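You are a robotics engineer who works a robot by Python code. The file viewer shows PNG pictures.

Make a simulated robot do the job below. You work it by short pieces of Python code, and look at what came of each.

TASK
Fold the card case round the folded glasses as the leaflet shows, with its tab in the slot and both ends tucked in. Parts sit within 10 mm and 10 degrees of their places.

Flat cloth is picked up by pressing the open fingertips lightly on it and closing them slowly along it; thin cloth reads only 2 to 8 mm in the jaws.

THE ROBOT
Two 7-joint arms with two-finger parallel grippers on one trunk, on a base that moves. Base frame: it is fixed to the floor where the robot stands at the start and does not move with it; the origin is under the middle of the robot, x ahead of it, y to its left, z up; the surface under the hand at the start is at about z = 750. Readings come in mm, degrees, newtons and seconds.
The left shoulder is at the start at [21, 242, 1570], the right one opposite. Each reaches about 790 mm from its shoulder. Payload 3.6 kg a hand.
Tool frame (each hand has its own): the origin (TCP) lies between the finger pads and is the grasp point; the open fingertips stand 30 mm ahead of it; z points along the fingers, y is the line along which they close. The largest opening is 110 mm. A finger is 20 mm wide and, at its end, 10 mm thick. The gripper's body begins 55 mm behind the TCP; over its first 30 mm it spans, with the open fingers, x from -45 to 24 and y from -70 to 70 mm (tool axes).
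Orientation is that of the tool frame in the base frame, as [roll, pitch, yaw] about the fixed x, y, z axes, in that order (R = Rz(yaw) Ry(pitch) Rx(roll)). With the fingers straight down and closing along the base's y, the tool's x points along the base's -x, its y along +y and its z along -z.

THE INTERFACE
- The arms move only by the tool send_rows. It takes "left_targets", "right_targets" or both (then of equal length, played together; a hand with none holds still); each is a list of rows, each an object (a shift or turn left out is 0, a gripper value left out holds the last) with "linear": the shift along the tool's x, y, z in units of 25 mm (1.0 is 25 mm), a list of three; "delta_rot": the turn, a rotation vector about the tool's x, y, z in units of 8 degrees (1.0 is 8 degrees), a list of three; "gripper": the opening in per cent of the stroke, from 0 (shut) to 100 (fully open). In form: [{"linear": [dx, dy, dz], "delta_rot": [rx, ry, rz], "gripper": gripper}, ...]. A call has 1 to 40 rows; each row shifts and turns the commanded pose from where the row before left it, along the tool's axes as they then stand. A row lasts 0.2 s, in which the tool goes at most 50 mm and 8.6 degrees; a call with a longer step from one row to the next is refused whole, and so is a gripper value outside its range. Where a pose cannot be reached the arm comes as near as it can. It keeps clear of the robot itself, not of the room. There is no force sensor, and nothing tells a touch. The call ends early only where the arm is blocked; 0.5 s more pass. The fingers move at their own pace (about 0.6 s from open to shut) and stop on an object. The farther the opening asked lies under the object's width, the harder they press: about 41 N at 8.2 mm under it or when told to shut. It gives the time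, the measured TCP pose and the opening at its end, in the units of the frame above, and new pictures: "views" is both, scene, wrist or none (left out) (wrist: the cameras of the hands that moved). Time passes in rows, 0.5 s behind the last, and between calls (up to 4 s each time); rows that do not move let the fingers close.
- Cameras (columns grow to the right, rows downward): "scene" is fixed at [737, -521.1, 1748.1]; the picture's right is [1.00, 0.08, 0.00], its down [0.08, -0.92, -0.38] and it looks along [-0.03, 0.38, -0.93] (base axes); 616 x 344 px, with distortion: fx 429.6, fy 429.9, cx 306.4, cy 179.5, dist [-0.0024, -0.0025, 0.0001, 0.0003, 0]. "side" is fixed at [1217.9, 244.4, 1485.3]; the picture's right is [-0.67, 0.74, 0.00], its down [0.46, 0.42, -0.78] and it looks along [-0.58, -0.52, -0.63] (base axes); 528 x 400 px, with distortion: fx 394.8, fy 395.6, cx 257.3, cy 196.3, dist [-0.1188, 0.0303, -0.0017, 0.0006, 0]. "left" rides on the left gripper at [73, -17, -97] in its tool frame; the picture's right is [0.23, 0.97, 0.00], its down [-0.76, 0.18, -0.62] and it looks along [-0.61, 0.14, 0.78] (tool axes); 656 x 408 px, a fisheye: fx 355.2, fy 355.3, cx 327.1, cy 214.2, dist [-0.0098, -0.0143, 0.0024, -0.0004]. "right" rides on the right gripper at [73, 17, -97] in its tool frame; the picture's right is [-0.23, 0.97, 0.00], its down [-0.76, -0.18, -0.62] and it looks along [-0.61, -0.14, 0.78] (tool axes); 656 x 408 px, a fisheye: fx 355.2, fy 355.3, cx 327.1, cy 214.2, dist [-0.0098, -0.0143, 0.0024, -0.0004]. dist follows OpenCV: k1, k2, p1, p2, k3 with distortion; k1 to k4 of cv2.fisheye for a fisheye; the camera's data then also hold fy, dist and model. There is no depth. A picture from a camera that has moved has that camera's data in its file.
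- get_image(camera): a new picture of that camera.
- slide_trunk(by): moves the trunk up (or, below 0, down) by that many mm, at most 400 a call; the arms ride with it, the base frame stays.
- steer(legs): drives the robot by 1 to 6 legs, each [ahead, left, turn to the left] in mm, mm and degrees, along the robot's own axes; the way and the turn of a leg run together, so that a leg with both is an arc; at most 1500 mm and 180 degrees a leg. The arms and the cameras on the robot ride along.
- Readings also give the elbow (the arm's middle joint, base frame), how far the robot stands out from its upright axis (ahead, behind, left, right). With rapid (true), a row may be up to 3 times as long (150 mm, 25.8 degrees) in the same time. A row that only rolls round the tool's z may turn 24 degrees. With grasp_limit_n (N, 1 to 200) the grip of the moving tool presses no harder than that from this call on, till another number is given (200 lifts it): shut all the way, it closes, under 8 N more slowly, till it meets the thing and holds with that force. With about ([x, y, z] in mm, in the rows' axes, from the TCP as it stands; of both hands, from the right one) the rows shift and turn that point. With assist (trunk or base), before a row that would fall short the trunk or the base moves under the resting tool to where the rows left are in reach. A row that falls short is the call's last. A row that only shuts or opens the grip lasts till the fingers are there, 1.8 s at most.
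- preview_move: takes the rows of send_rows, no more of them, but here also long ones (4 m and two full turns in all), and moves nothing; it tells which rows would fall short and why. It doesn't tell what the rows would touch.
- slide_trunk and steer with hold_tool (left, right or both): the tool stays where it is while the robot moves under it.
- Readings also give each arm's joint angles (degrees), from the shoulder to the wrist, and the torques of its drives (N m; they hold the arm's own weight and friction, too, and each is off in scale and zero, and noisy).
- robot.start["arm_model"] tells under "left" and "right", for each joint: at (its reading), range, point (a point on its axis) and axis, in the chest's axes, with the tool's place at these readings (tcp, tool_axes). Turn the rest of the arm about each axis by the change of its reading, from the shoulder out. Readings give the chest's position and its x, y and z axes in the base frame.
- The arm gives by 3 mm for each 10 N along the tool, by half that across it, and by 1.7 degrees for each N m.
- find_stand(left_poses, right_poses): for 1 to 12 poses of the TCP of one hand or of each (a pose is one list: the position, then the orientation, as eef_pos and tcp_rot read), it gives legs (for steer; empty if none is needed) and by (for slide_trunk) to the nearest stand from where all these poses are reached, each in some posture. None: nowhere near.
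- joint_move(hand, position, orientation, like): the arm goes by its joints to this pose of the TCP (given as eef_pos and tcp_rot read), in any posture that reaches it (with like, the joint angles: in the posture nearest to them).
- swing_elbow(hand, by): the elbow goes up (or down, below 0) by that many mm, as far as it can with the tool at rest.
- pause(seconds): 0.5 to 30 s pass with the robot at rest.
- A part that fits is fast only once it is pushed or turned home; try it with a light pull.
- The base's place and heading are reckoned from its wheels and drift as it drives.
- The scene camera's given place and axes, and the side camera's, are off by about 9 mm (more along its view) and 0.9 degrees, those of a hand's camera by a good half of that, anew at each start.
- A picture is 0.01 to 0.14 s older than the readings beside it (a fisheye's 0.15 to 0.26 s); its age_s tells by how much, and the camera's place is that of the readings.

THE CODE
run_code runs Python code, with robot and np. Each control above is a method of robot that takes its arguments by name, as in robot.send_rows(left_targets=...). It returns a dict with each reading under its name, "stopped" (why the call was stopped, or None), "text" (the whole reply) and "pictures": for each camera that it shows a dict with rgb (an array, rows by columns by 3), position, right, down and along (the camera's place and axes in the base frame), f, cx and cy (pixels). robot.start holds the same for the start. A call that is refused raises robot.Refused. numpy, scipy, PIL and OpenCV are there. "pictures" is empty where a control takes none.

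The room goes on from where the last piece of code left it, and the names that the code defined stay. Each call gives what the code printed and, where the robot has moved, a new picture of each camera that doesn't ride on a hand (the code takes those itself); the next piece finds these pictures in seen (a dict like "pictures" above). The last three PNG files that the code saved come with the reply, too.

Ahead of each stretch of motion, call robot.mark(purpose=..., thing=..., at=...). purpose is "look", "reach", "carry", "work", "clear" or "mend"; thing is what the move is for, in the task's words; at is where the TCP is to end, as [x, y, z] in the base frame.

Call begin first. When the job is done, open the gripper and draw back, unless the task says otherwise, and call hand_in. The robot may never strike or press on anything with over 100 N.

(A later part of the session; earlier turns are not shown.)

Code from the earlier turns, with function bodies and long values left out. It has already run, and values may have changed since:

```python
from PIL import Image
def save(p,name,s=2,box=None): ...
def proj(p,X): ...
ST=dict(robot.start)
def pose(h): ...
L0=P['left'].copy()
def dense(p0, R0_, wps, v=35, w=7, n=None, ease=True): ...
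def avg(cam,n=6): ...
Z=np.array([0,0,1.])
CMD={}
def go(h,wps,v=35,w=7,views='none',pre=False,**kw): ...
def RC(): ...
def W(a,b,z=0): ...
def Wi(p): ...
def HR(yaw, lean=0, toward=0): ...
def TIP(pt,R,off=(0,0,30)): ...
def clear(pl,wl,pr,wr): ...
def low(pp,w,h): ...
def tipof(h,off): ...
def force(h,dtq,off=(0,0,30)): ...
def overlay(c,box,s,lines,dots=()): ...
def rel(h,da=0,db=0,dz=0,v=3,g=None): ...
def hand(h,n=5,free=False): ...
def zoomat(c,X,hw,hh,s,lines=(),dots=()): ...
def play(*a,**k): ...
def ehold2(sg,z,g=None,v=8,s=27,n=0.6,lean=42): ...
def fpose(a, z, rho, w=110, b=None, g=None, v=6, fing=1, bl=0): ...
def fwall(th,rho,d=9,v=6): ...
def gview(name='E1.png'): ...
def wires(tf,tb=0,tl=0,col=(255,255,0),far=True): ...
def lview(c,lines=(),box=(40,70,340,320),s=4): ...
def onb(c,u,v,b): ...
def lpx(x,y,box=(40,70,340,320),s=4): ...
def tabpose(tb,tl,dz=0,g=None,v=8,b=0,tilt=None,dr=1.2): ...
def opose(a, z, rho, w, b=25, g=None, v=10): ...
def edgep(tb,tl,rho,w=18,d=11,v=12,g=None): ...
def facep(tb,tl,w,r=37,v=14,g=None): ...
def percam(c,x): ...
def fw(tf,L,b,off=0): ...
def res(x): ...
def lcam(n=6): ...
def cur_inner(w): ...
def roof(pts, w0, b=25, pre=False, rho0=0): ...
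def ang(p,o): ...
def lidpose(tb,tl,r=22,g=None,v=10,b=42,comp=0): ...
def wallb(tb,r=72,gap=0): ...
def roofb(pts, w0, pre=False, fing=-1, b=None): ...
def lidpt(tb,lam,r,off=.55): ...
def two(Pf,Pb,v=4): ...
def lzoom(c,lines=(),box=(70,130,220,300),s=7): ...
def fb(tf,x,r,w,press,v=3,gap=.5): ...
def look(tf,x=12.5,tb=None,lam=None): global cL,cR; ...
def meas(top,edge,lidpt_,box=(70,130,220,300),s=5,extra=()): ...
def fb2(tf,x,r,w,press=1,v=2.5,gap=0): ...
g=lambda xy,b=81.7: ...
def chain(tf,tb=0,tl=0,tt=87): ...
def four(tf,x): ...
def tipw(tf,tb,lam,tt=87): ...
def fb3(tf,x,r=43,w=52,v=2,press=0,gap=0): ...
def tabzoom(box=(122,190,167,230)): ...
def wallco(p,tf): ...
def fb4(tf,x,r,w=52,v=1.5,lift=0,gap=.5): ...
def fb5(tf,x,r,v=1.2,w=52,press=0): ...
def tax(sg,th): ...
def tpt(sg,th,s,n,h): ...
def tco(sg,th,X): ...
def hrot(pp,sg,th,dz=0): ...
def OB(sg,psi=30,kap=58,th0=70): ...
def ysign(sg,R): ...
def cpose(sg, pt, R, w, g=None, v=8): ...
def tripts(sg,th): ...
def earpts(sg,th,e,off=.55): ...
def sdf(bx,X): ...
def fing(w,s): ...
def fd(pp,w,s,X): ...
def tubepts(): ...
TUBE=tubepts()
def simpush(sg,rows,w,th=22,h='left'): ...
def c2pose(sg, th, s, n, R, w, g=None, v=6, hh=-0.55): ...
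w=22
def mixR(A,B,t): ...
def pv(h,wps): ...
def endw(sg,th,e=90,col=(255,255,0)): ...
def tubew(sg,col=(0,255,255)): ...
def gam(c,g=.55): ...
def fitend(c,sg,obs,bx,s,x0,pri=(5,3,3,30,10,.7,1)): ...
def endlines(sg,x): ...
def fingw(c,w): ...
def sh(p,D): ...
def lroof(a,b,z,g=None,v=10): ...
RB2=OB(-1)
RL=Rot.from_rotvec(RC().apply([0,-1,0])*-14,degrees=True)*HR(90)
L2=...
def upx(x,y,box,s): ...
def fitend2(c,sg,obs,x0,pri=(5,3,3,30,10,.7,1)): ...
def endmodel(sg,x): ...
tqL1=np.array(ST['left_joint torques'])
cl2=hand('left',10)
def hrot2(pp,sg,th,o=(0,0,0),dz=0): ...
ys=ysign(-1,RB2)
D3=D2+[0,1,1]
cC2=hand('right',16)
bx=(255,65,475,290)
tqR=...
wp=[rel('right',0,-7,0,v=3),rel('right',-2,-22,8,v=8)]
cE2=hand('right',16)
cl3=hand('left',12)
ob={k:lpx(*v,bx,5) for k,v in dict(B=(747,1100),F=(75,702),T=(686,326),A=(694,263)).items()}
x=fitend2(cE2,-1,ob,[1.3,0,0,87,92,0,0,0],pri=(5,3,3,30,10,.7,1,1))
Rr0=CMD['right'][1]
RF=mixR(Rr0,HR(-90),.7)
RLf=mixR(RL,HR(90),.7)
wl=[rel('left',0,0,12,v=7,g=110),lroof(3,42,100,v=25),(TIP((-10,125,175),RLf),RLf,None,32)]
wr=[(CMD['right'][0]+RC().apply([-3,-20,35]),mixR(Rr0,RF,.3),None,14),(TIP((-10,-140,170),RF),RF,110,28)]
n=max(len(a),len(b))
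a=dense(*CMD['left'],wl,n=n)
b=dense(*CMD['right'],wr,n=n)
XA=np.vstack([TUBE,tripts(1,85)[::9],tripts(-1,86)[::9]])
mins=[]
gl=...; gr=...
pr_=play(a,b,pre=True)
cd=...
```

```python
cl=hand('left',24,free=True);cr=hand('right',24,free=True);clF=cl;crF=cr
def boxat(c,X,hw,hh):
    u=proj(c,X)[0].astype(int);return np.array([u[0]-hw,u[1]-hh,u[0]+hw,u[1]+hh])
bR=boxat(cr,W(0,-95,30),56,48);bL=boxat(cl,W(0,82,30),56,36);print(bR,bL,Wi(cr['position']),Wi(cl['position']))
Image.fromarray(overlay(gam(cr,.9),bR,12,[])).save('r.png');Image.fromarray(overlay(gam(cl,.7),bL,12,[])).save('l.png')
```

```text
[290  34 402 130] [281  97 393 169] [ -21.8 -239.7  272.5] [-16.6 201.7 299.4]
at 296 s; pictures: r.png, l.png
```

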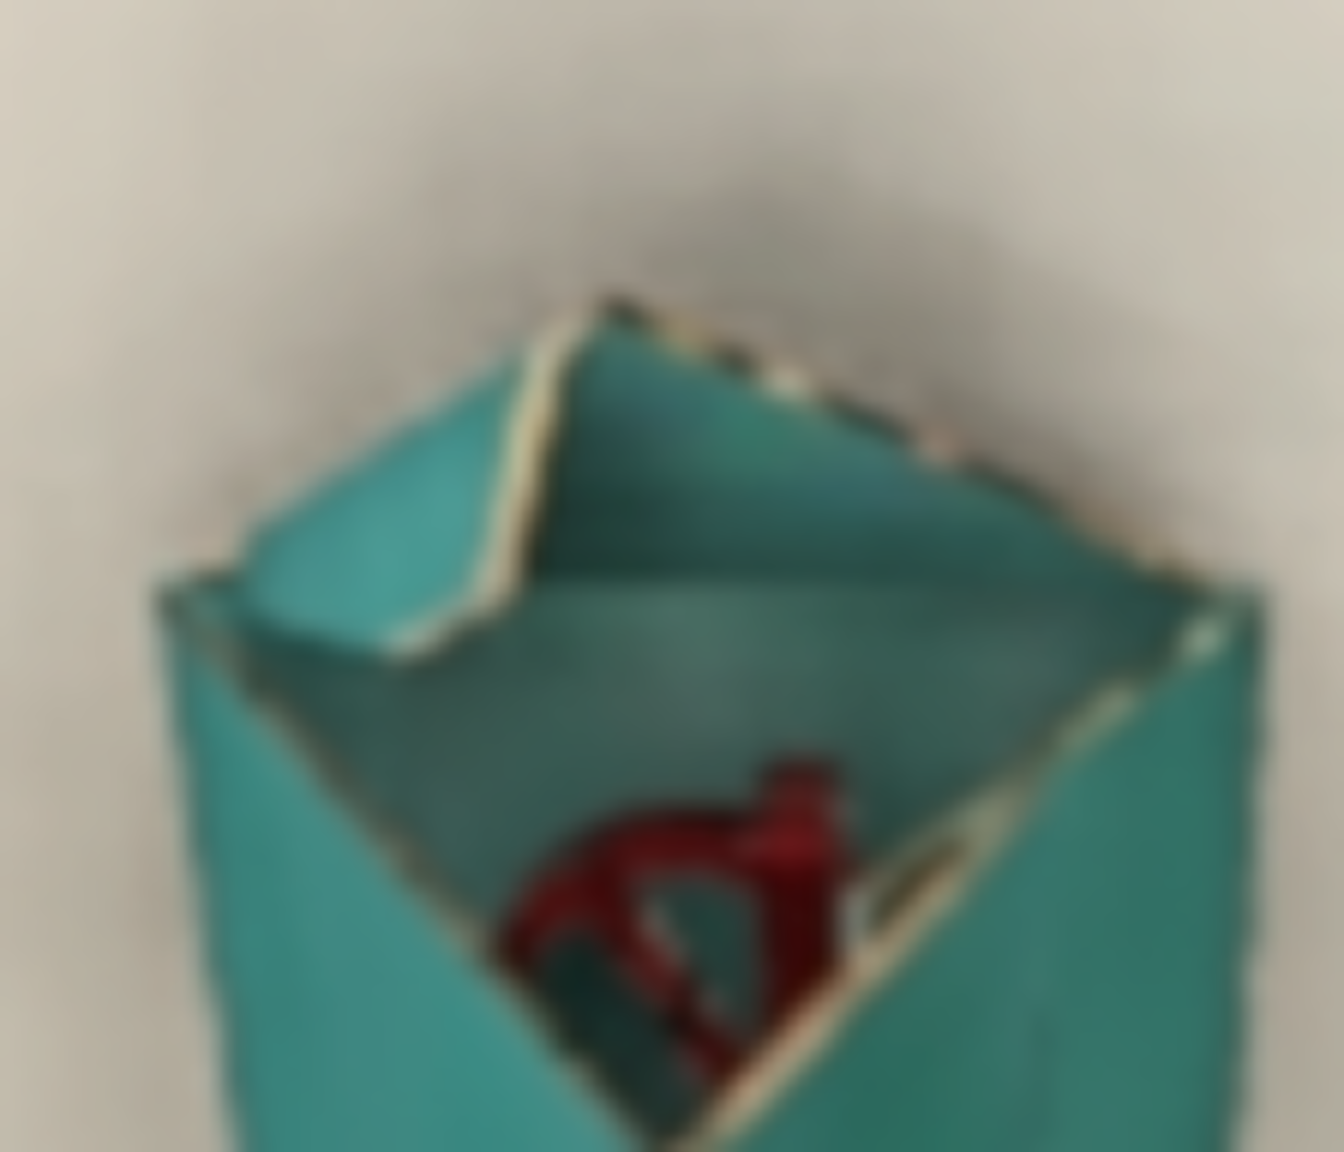

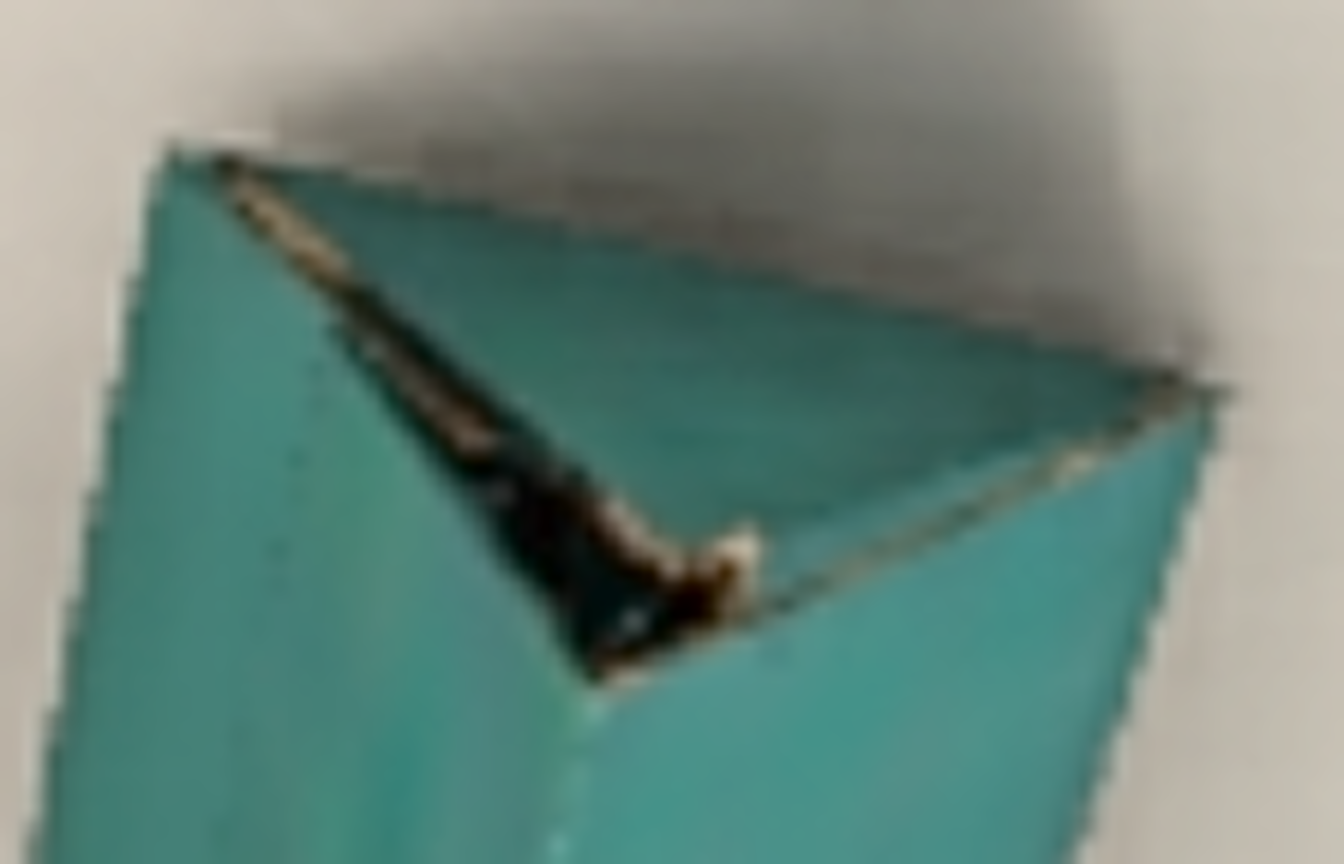

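```python
hb=boxat(cr,W(0,-50,35),100,100)
ob={k:upx(*v,bR,12) for k,v in dict(B=(170,588),F=(1250,597),T=(608,305),e0=(550,345),e1=(502,592),e2=(400,657),top=(862,905)).items()}
ob.update({k:upx(v[0]-800,v[1],hb,4) for k,v in dict(A=(1198,408),B2=(1092,682),F2=(1362,693)).items()})
xFR=fitend2(cr,-1,ob,[1.3,0,0,47,90,0,0,0],pri=(5,4,3,30,10,.5,1,3))
Image.fromarray(overlay(gam(cr,.9),bR,10,endlines(-1,xFR))).save('r.png')
hb=boxat(cl,W(0,50,35),100,100)
ob={k:upx(*v,bL,12) for k,v in dict(F=(178,155),B=(1215,388),T=(680,575),e0=(748,538),A=(597,695),top=(488,445)).items()}
ob.update({k:upx(*v,hb,4) for k,v in dict(F2=(175,697),B2=(452,750)).items()})
xFL=fitend2(cl,1,ob,[1.3,0,0,85,90,0,0,0],pri=(5,4,3,30,10,.5,1,3))
import os;print(sorted(os.listdir('.')))
```

```text
da,db,dz,th,e,no,roll [ 1.1  5.6 -2.6 44.  89.6  0.1 -0.1  0.9] rms 0.5303868378512135
da,db,dz,th,e,no,roll [-0.3  1.  -2.4 84.8 90.  -0.2  0.2  0.9] rms 0.7094126061961198
['.link', '.mark', '.new', '.shown', 'E1.png', 'E2.png', 'L.png', 'L0.png', 'R.png', 'S.png', 'a.png', 'a_left.png', 'a_right.png', 'a_scene.png', 'a_side.png', 'b.png', 'c.png', 'd.png', 'd2.png', 'h.png', 'l.png', 'now.json', 'pics', 'printed.txt', 'r.png', 'r2.png', 's.png']
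at 296 s; pictures: r.png
```

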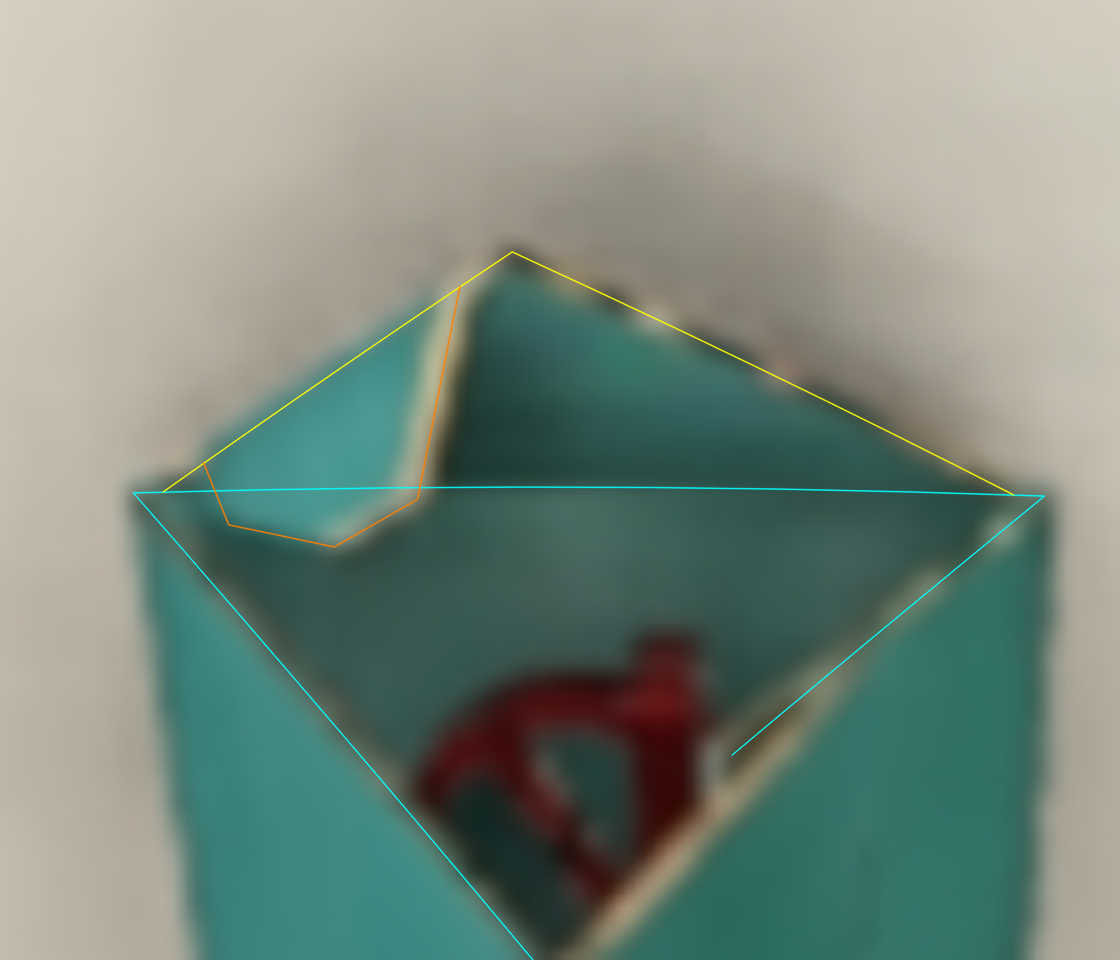

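```python
save(L0,'a.png',2)
```

```text
at 296 s; pictures: a.png
```

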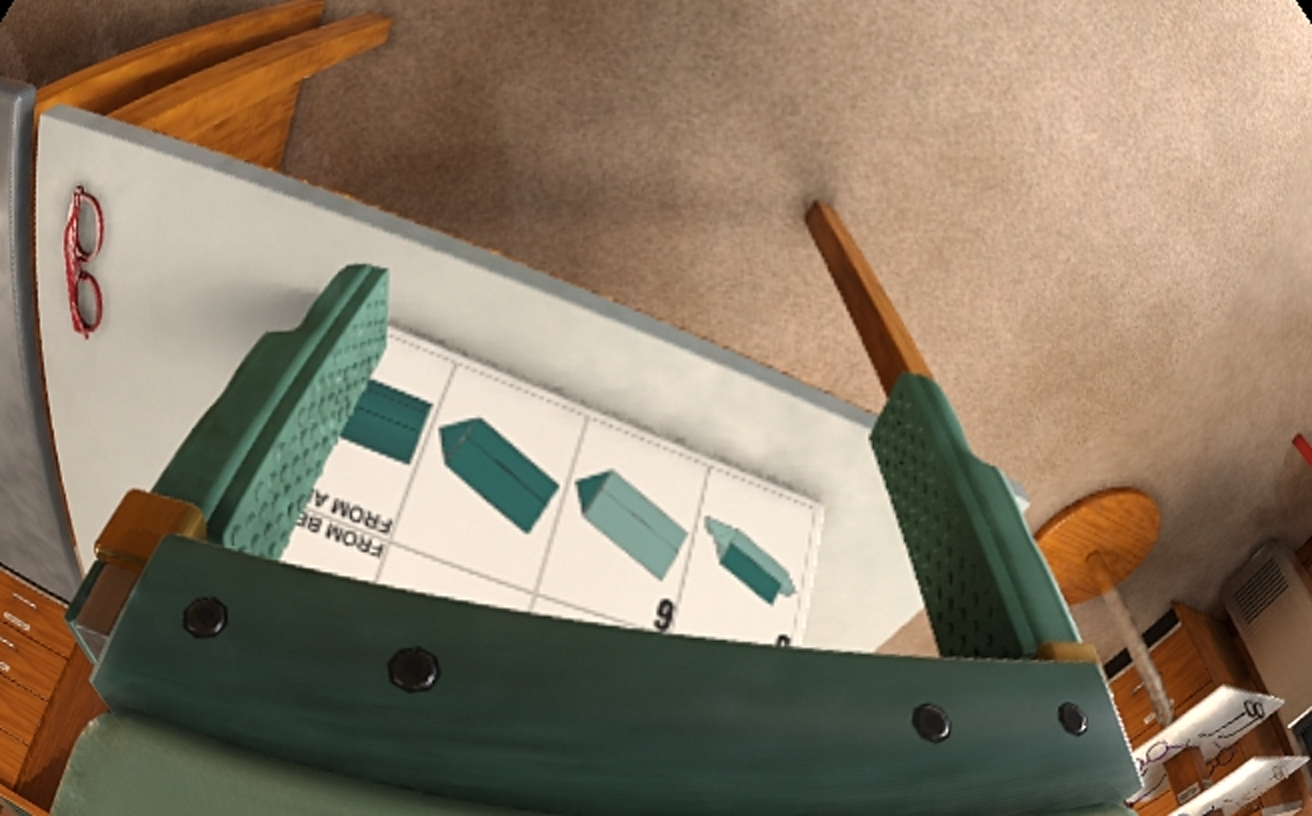

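```python
RL=HR(90)
D4=np.array([2.2,4.5,0.])
wl=[lroof(0,55,85,g=88,v=30),lroof(.5,22,45,v=22),lroof(.5,20,24,v=12)]
zt2=RB2.apply([0,0,1]);st=sh(c2pose(-1,35,21,5.5,RB2,w),D4)
wr=[(st[0]-zt2*50+Z*8,mixR(CMD['right'][1],RB2,.85),22,26),(st[0]-zt2*22,RB2,None,16),(st[0],RB2,None,10)]
a=dense(*CMD['left'],wl);b=dense(*CMD['right'],wr);n=max(len(a),len(b));a=dense(*CMD['left'],wl,n=n);b=dense(*CMD['right'],wr,n=n)
XA=np.vstack([TUBE,tripts(1,85)[::9],tripts(-1,44)[::3],earpts(-1,44,90)])+[1.5,3,0];gl,gr=110,110;mins=[]
for i,(p_,q_) in enumerate(zip(a,b)):
    gl=p_[2] or gl;gr=max(22,110-25*i)
    mins.append([fd(p_,gl,1,XA)[0],fd(p_,gl,-1,XA)[0],fd(q_,gr,1,XA)[0],fd(q_,gr,-1,XA)[0],clear(p_[:2],gl,q_[:2],gr).min(),min(low(q_,gr,'right'))])
print(np.array(mins).round(0).T)
pr_=play(a,b,pre=True)
if np.array(mins).min()>3 and 'every row is in reach' in pr_['text']:
    robot.mark(purpose='mend',thing='second end of the card case, which sprang open; left hand holds the case',at=st[0].tolist())
    r=play(a,b)
    cl=hand('left',12,free=True);cr=hand('right',16,free=True)
    Image.fromarray(overlay(gam(cl,.8),np.array([150,0,510,320]),3.5,L2)).save('l.png')
    bx=(255,80,455,290)
    Image.fromarray(lview(gam(cr,.7),[],bx,6)).save('r.png')
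```

```text
[[ 99.  81.  66.  54.  46.  39.  32.  25.  20.  15.  13.]
 [111.  91.  74.  59.  46.  38.  31.  24.  19.  15.  14.]
 [119.  99.  78.  61.  47.  35.  21.  10.   7.   7.   7.]
 [117. 100.  85.  69.  52.  39.  26.  16.  11.   7.   6.]
 [180. 174. 169. 165. 162. 160. 142. 125. 114. 106. 103.]
 [146. 125. 106.  88.  71.  52.  40.  28.  22.  16.  13.]]
PRE: every row is in reach
t298.7 left [ 884.2 -210.9  801.6] [-179.9, 0.0, -103.1] g 87.6 err [ 1.1  0.  -2.4] [-0.  -0.1  0.2] 
    q [60.7, -6.2, -87.4, 76.5, 86.8, -106.4, 27.2] tq [16.96, -4.14, 7.18, 4.77, 0.02, 0.0, 0.0]
t298.7 right [908.6 -52.3 799.4] [-138.4, 29.0, 123.1] g 22.3 err [-2.7 -0.8 -0.5] [-0.2  0.2  0. ] 
    q [3.0, 49.9, -17.2, 100.5, 112.3, -68.0, -106.3] tq [6.13, 8.19, 5.35, 3.99, 0.45, 0.33, -0.16]
at 299 s; pictures: scene, side, l.png, r.png
```

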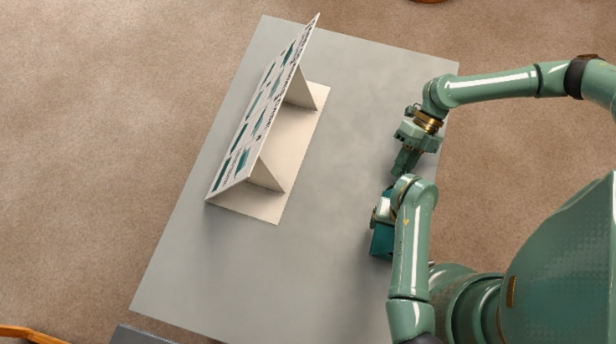

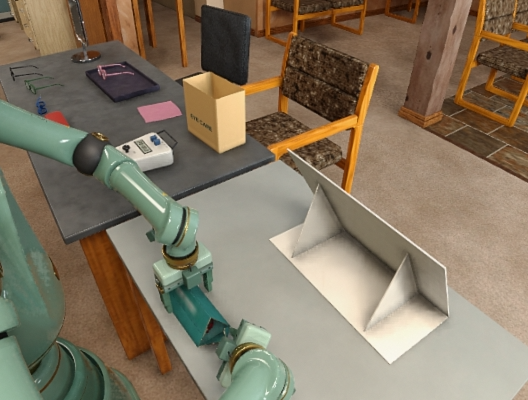

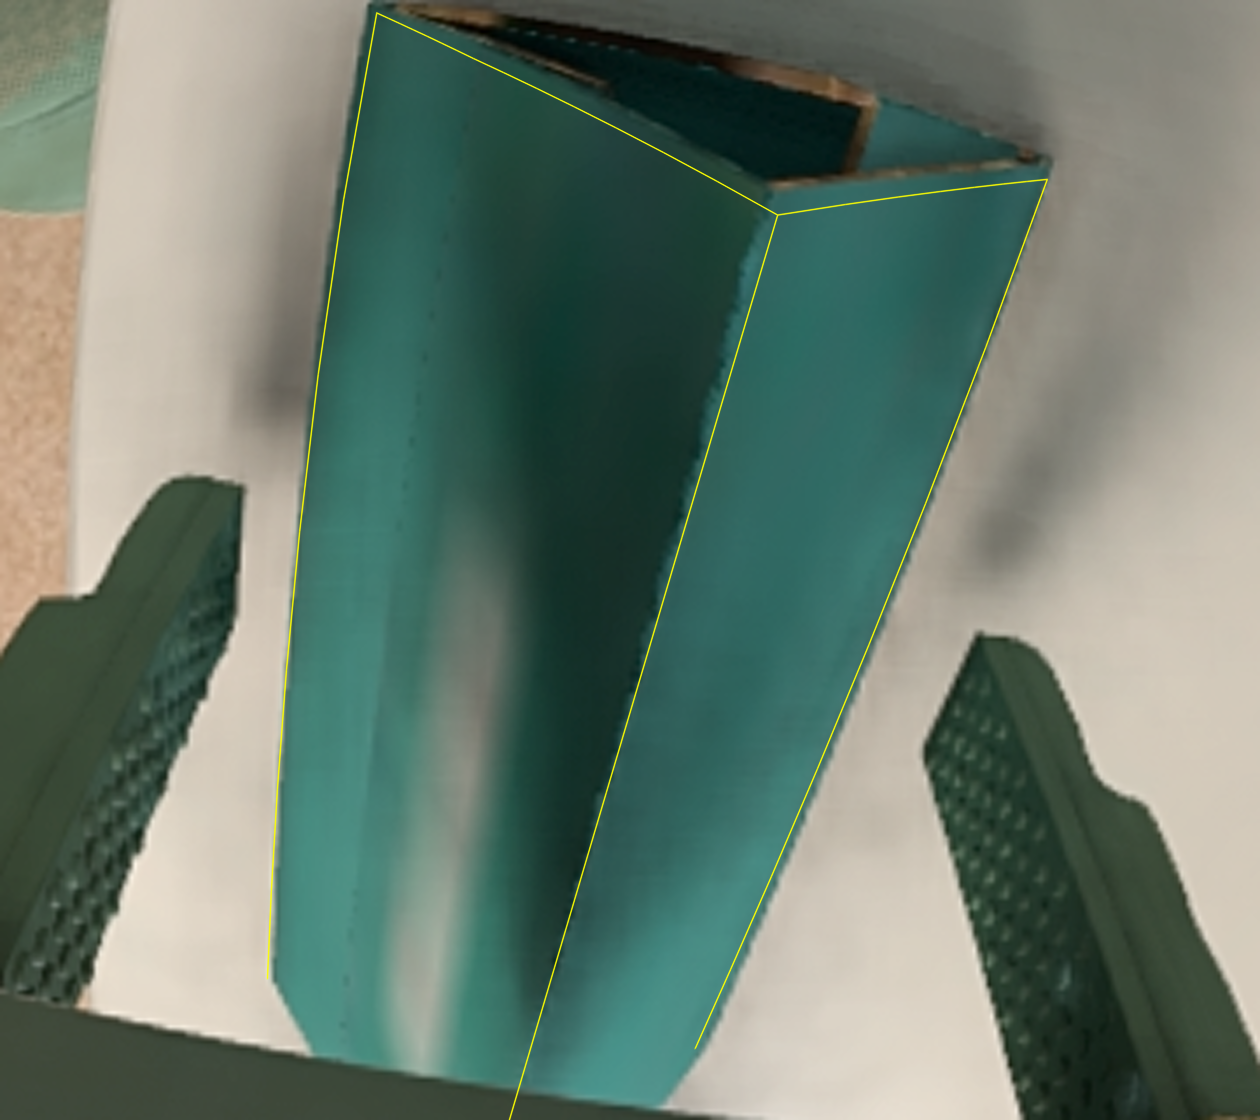

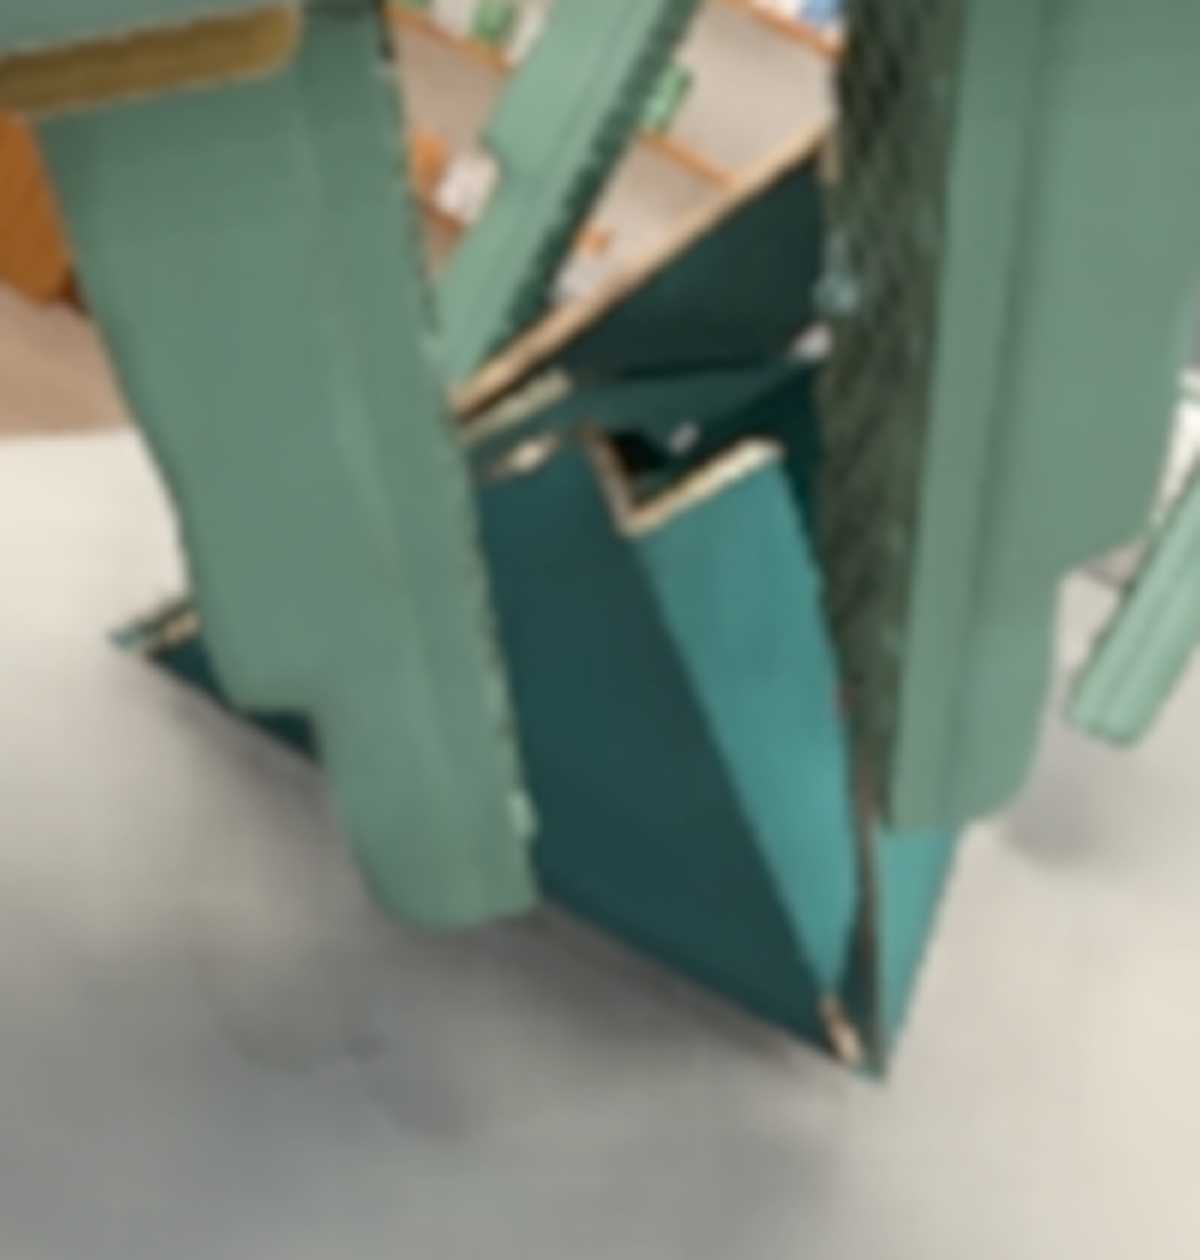

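```python
ob={k:lpx(*v,bx,6) for k,v in dict(B=(880,1076),F=(113,636),T=(590,432),e0=(630,528),e1=(772,446),top=(566,378),e4=(828,998),A=(826,135)).items()}
xG=x=fitend2(cr,-1,ob,[2,3,0,44,89,0,0,0],pri=(5,3,3,30,10,.7,1,1))
for nm,o in(('C1',(-10,-ys*11,30)),('C2',(-10,ys*11,30))):
    X=Wi(cr['tp'][0]+cr['tp'][1].apply(o))-x[:3];print(nm,X,tco(-1,x[3],X),'cmd',Wi(CMD['right'][0]+CMD['right'][1].apply(o)))
B1=(150,0,510,320)
ob={k:upx(*v,B1,3.5) for k,v in dict(F=(375,6),B=(1046,162),A=(770,188),T=(832,84),e0=(872,102),top=(607,86),F2=(273,980),B2=(706,1050)).items()}
xGL=fitend2(cl,1,ob,[0,2,0,85,90,0,0,0],pri=(5,4,3,30,10,.5,1,3))
print('left pose used - cmd',RC().inv().apply(cl['tp'][0]-CMD['left'][0]), Wi(pose('left')[0])-Wi(CMD['left'][0]))
```

```text
da,db,dz,th,e,no,roll [ 1.4  4.2 -0.3 45.4 85.9  0.1  0.   0.5] rms 0.9226357498048614
C1 [   0.4 -120.5   28.8] [16.3 -8.9 -8.3] cmd [   1.  -117.3   28.6]
C2 [  16.9 -113.5   41.6] [21.   7.5  5.7] cmd [  17.5 -110.2   41.3]
da,db,dz,th,e,no,roll [-0.3  1.5  0.2 84.1 90.   0.1 -0.2  0.6] rms 1.340708683065323
left pose used - cmd [ 0.2  0.1 -0.9] [-1.1 -0.3 -2.4]
at 299 s; pictures: none, as the robot has not moved
```

```python
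tqL2=np.array(ST['left_joint torques']);crG=cr
wl=[lroof(.4,20,16,g=70,v=3),lroof(.4,20,9.5,v=2.5)]
robot.mark(purpose='mend',thing='hold the card case by its bottom edges',at=wl[-1][0].tolist())
r=go('left',wl)
wg=ST['left_gripper_width']
print('L tips',tipof('left',(0,wg/2,30)),tipof('left',(0,-wg/2,30)),force('left',np.array(ST['left_joint torques'])-tqL2))
cr=hand('right',16,free=True)
Image.fromarray(np.hstack([lview(gam(c,.7),[],bx,4) for c in(crG,cr)])).save('r.png')
```

```text
t300.3 left [ 881.7 -211.1  792.1] [-180.0, 0.1, -103.1] g 70.1 err [-1.5 -0.2  2.6] [ 0.1 -0.   0.2] 
    q [59.6, -6.4, -87.7, 75.0, 84.9, -104.6, 25.4] tq [11.88, -3.89, 3.89, 3.2, 0.28, 0.0, -0.01]
L tips [36.9 20.6 12.1] [-33.2  20.3  12.1] [ 1.5 -0.2 10.7]
at 300 s; pictures: scene, side, r.png
```

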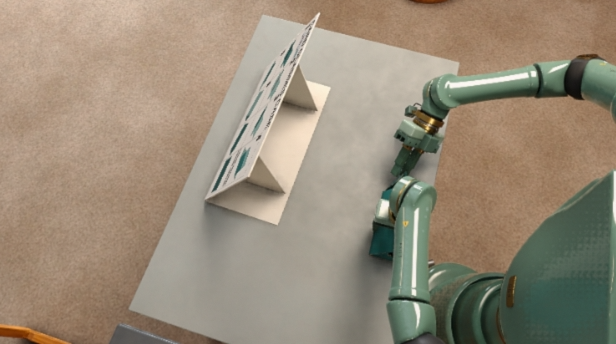

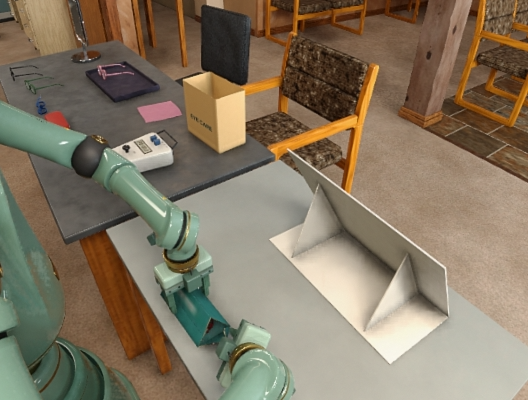

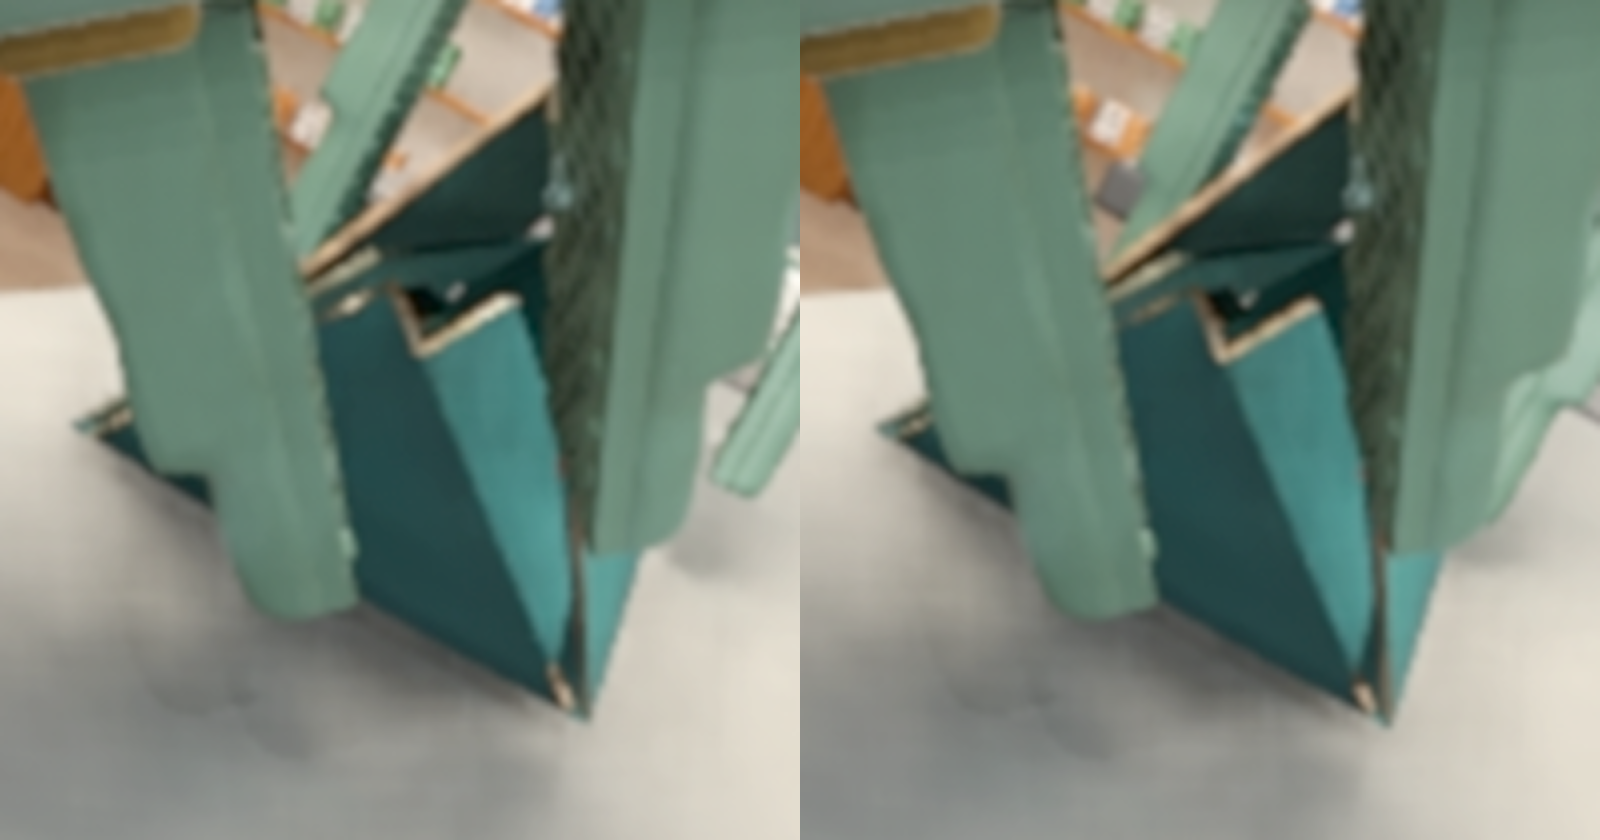

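```python
D5=np.array([2.8,5.3,-.5])
wp=[sh(c2pose(-1,th,21,n,RB2,w,v=v),D5) for th,n,v in((46,2.5,6),(56,-1.3,5),(63,-1.3,3),(69.5,-1.3,3))]
robot.mark(purpose='mend',thing='second end of the card case: push it up, ear inside the back wall',at=wp[-1][0].tolist())
r=go('right',wp);tq70=np.array(ST['right_joint torques'])
print(tipof('right',(-10,-ys*11,30)),force('left',np.array(ST['left_joint torques'])-tqL2))
cH=hand('right',16)
bx=(255,65,475,290)
Image.fromarray(lview(gam(cH,.7),[],bx,5)).save('r.png')
```

```text
t302.2 right [907.9 -76.6 806.2] [-138.7, 28.6, 122.9] g 22.4 err [-2.2  2.7 -0.4] [ 0.3  0.2 -0. ] 
    q [3.0, 49.5, -18.9, 105.0, 107.4, -66.0, -101.4] tq [7.07, 5.28, 3.37, 6.92, 1.44, 0.84, -0.04]
[ -1.4 -92.1  34.8] [-0.5  4.5 11.3]
at 302 s; pictures: scene, side, r.png
```

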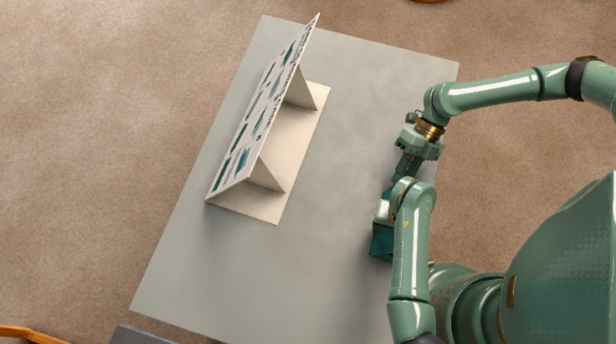

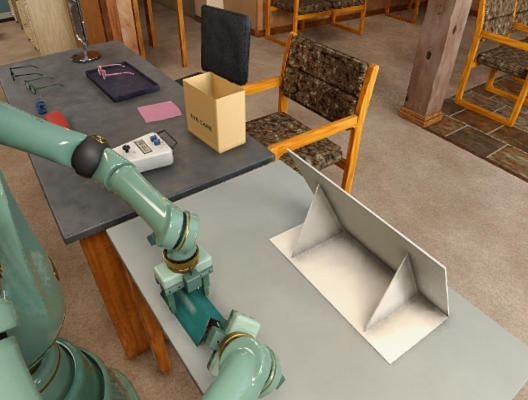

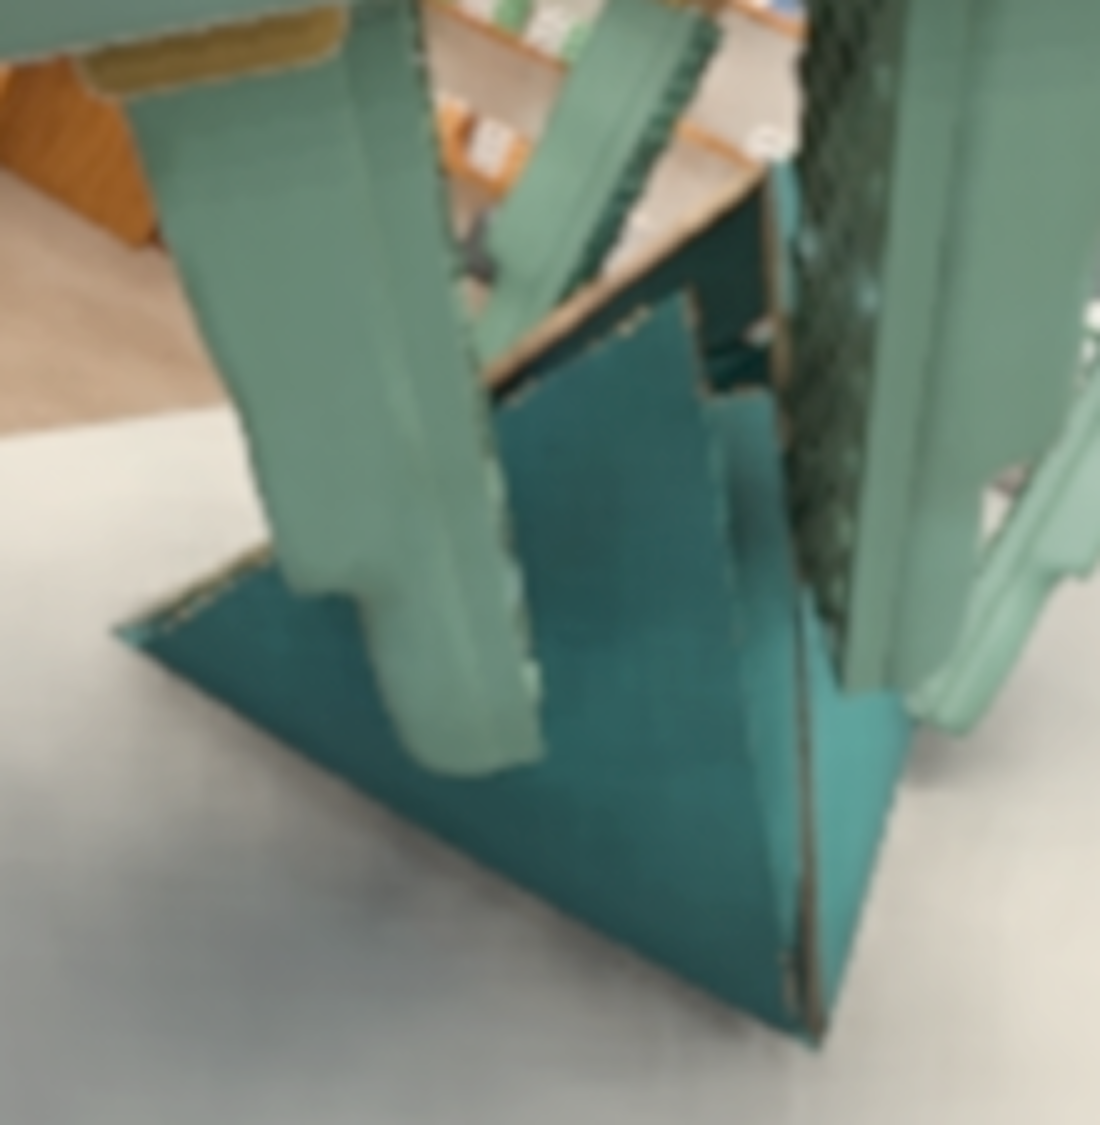

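```python
ob={k:lpx(*v,bx,5) for k,v in dict(B=(819,1044),F=(117,632),T=(685,288),A=(768,168),e0=(708,400),e1=(772,392)).items()}
x=fitend2(cH,-1,ob,[1.9,4,0,68,90,0,0,0],pri=(5,3,3,30,10,.7,1,1))
for nm,o in(('C1',(-10,-ys*11,30)),('C2',(-10,ys*11,30))):
    X=Wi(cH['tp'][0]+cH['tp'][1].apply(o))-x[:3];print(nm,X,tco(-1,x[3],X),'cmd',Wi(CMD['right'][0]+CMD['right'][1].apply(o)))
wp=[sh(c2pose(-1,th,21,n,RB2,w,v=v),D5) for th,n,v in((60,-2,4),(59,-4.3,2.5),(64,-4.3,3),(70,-4.3,3))]
robot.mark(purpose='mend',thing='ear of the second end: guide it inside the back wall',at=wp[-1][0].tolist())
r=go('right',wp);tq70=np.array(ST['right_joint torques'])
print(tipof('right',(-10,-ys*11,30)),force('left',np.array(ST['left_joint torques'])-tqL2),force('right',tq70-tqR))
cH2=hand('right',16)
Image.fromarray(lview(gam(cH2,.7),[],bx,5)).save('r.png')
```

```text
da,db,dz,th,e,no,roll [ 1.6  5.6  0.5 68.  91.5  0.5 -0.3  0.7] rms 0.47536700649931524
C1 [ -4.  -98.1  34.7] [ 22.5 -17.6  -2.7] cmd [ -4.3 -89.9  35.4]
C2 [ 12.5 -91.   47.4] [22.8  1.2  8.7] cmd [ 12.2 -82.9  48.1]
t303.9 right [909.5 -82.1 804.2] [-138.4, 28.8, 123.3] g 22.2 err [-3.  -1.4 -1.1] [-0.1  0.3  0.2] 
    q [2.5, 49.2, -19.1, 105.4, 107.0, -65.4, -101.4] tq [5.46, 7.17, 4.71, 4.28, 0.44, 0.39, -0.18]
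[ -4.3 -87.1  33. ] [-0.8  2.5 11.1] [ 0.1  0.5 -0.3]
at 304 s; pictures: scene, side, r.png
```

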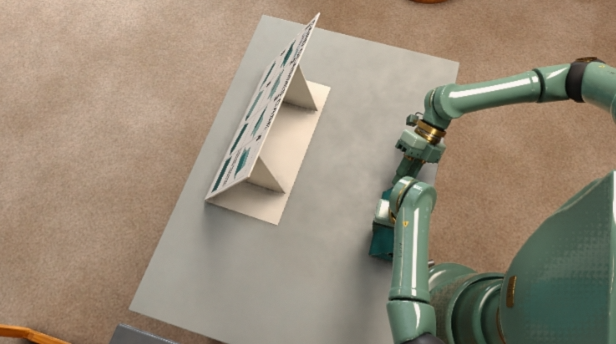

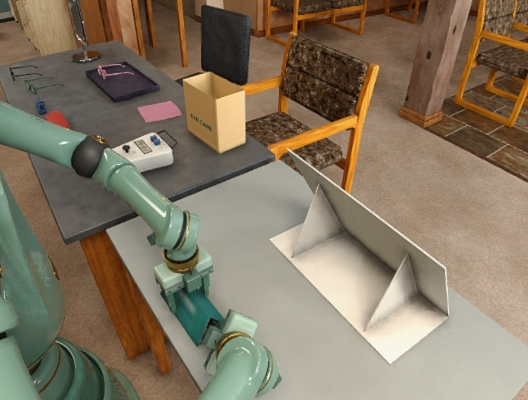

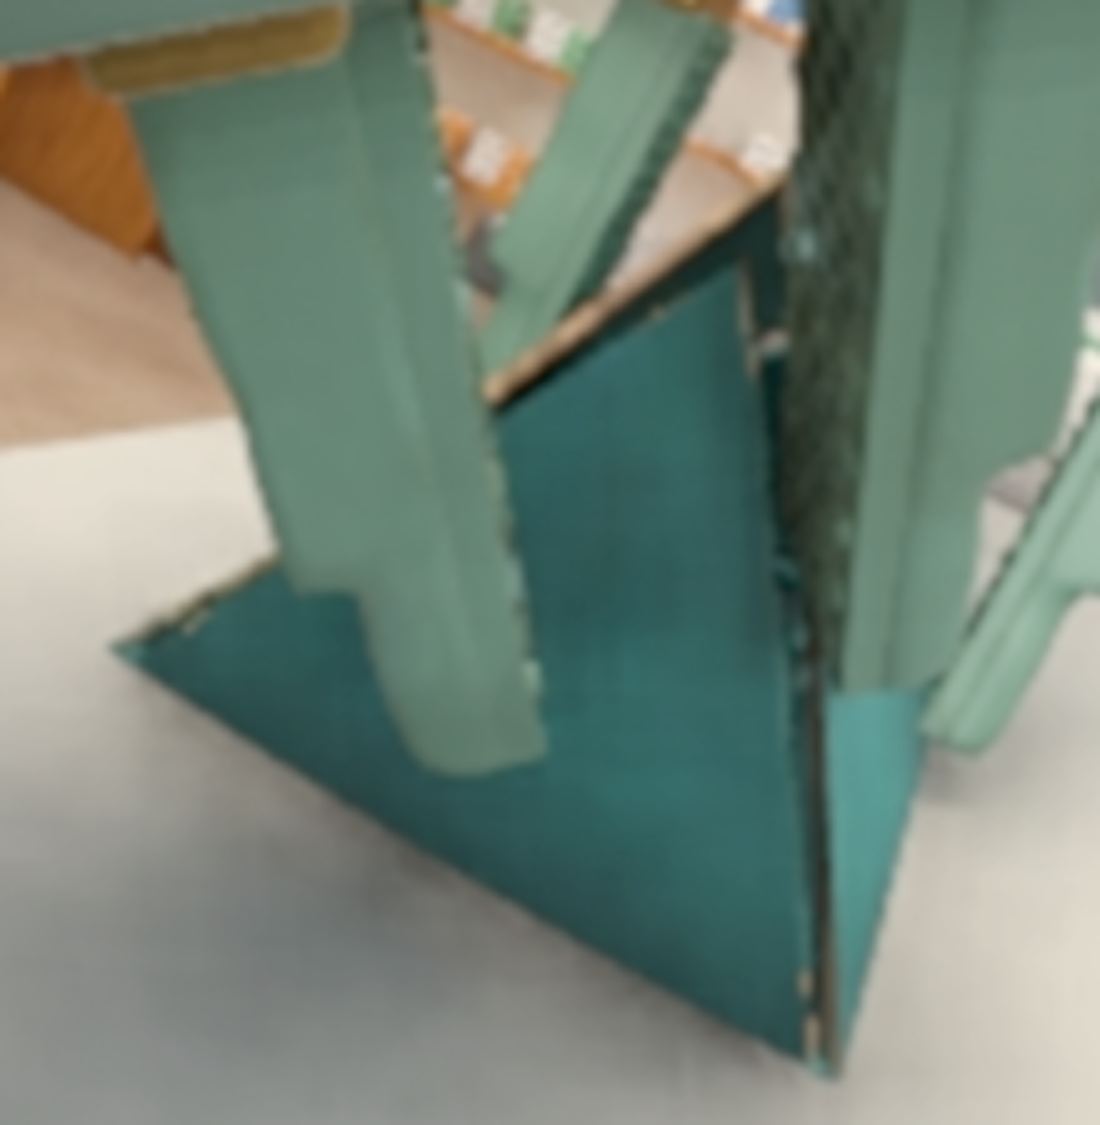

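```python
def rstep(th,n=3,v=2.5,pre=()):
    r=go('right',[sh(c2pose(-1,t_,21,n_,RB2,w,v=v),D5) for t_,n_ in(*pre,(th,n))])
    F=force('right',np.array(ST['right_joint torques'])-tq70);print('  nominal',th,'C1',tipof('right',(-10,-ys*11,30)),'F',F)
    return F,hand('right',12)
robot.mark(purpose='mend',thing='second end of the card case: push it home',at=sh(c2pose(-1,88,21,3,RB2,w),D5)[0].tolist())
pics=[]
F,c=rstep(77,pre=((70.5,2.3),));pics.append(c)
for th in(81,85,89):
    if -F[1]>4: break
    F,c=rstep(th);pics.append(c)
Image.fromarray(np.hstack([lview(gam(c,.7),[],(300,150,380,275),6) for c in pics])).save('r.png')
```

```text
t305.6 right [903.2 -82.1 809.1] [-138.6, 28.6, 123.1] g 22.2 err [-2.3  0.7  0.2] [0.2 0.2 0.1] 
    q [4.2, 49.1, -19.8, 105.5, 106.5, -66.0, -99.8] tq [5.93, 6.77, 4.56, 4.49, 0.9, 0.64, -0.17]
  nominal 77 C1 [  1.8 -85.7  37.7] F [-0.1 -1.5 -1.5]
t306.2 right [903.4 -81.8 807.4] [-138.6, 28.6, 123.0] g 22.3 err [-1.5  3.6 -1.4] [0.2 0.2 0. ] 
    q [4.3, 48.9, -20.1, 105.5, 106.1, -65.9, -99.6] tq [7.1, 6.59, 4.32, 5.32, 0.83, 0.59, -0.12]
  nominal 81 C1 [  1.8 -86.   36. ] F [-0.  -1.7 -1.6]
t307.1 right [903.8 -87.8 807.6] [-138.6, 28.8, 123.1] g 22.2 err [-0.5  0.2 -0.9] [0.  0.1 0.1] 
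    q [4.5, 48.6, -20.4, 105.7, 105.6, -65.8, -99.1] tq [6.45, 6.82, 4.79, 4.87, 0.7, 0.58, -0.19]
  nominal 85 C1 [ -0.1 -80.2  36.3] F [-0.2 -0.8 -1.3]
t307.7 right [903.6 -88.2 807.6] [-138.7, 28.7, 123.0] g 22.3 err [-0.1  2.3 -0.6] [0.2 0.1 0.1] 
    q [4.6, 48.5, -20.5, 105.8, 105.4, -65.8, -98.8] tq [6.48, 4.43, 3.03, 5.44, 0.77, 0.74, -0.09]
  nominal 89 C1 [  0.  -79.9  36.3] F [-2.4 -6.8  3.1]
at 308 s; pictures: scene, side, r.png
```

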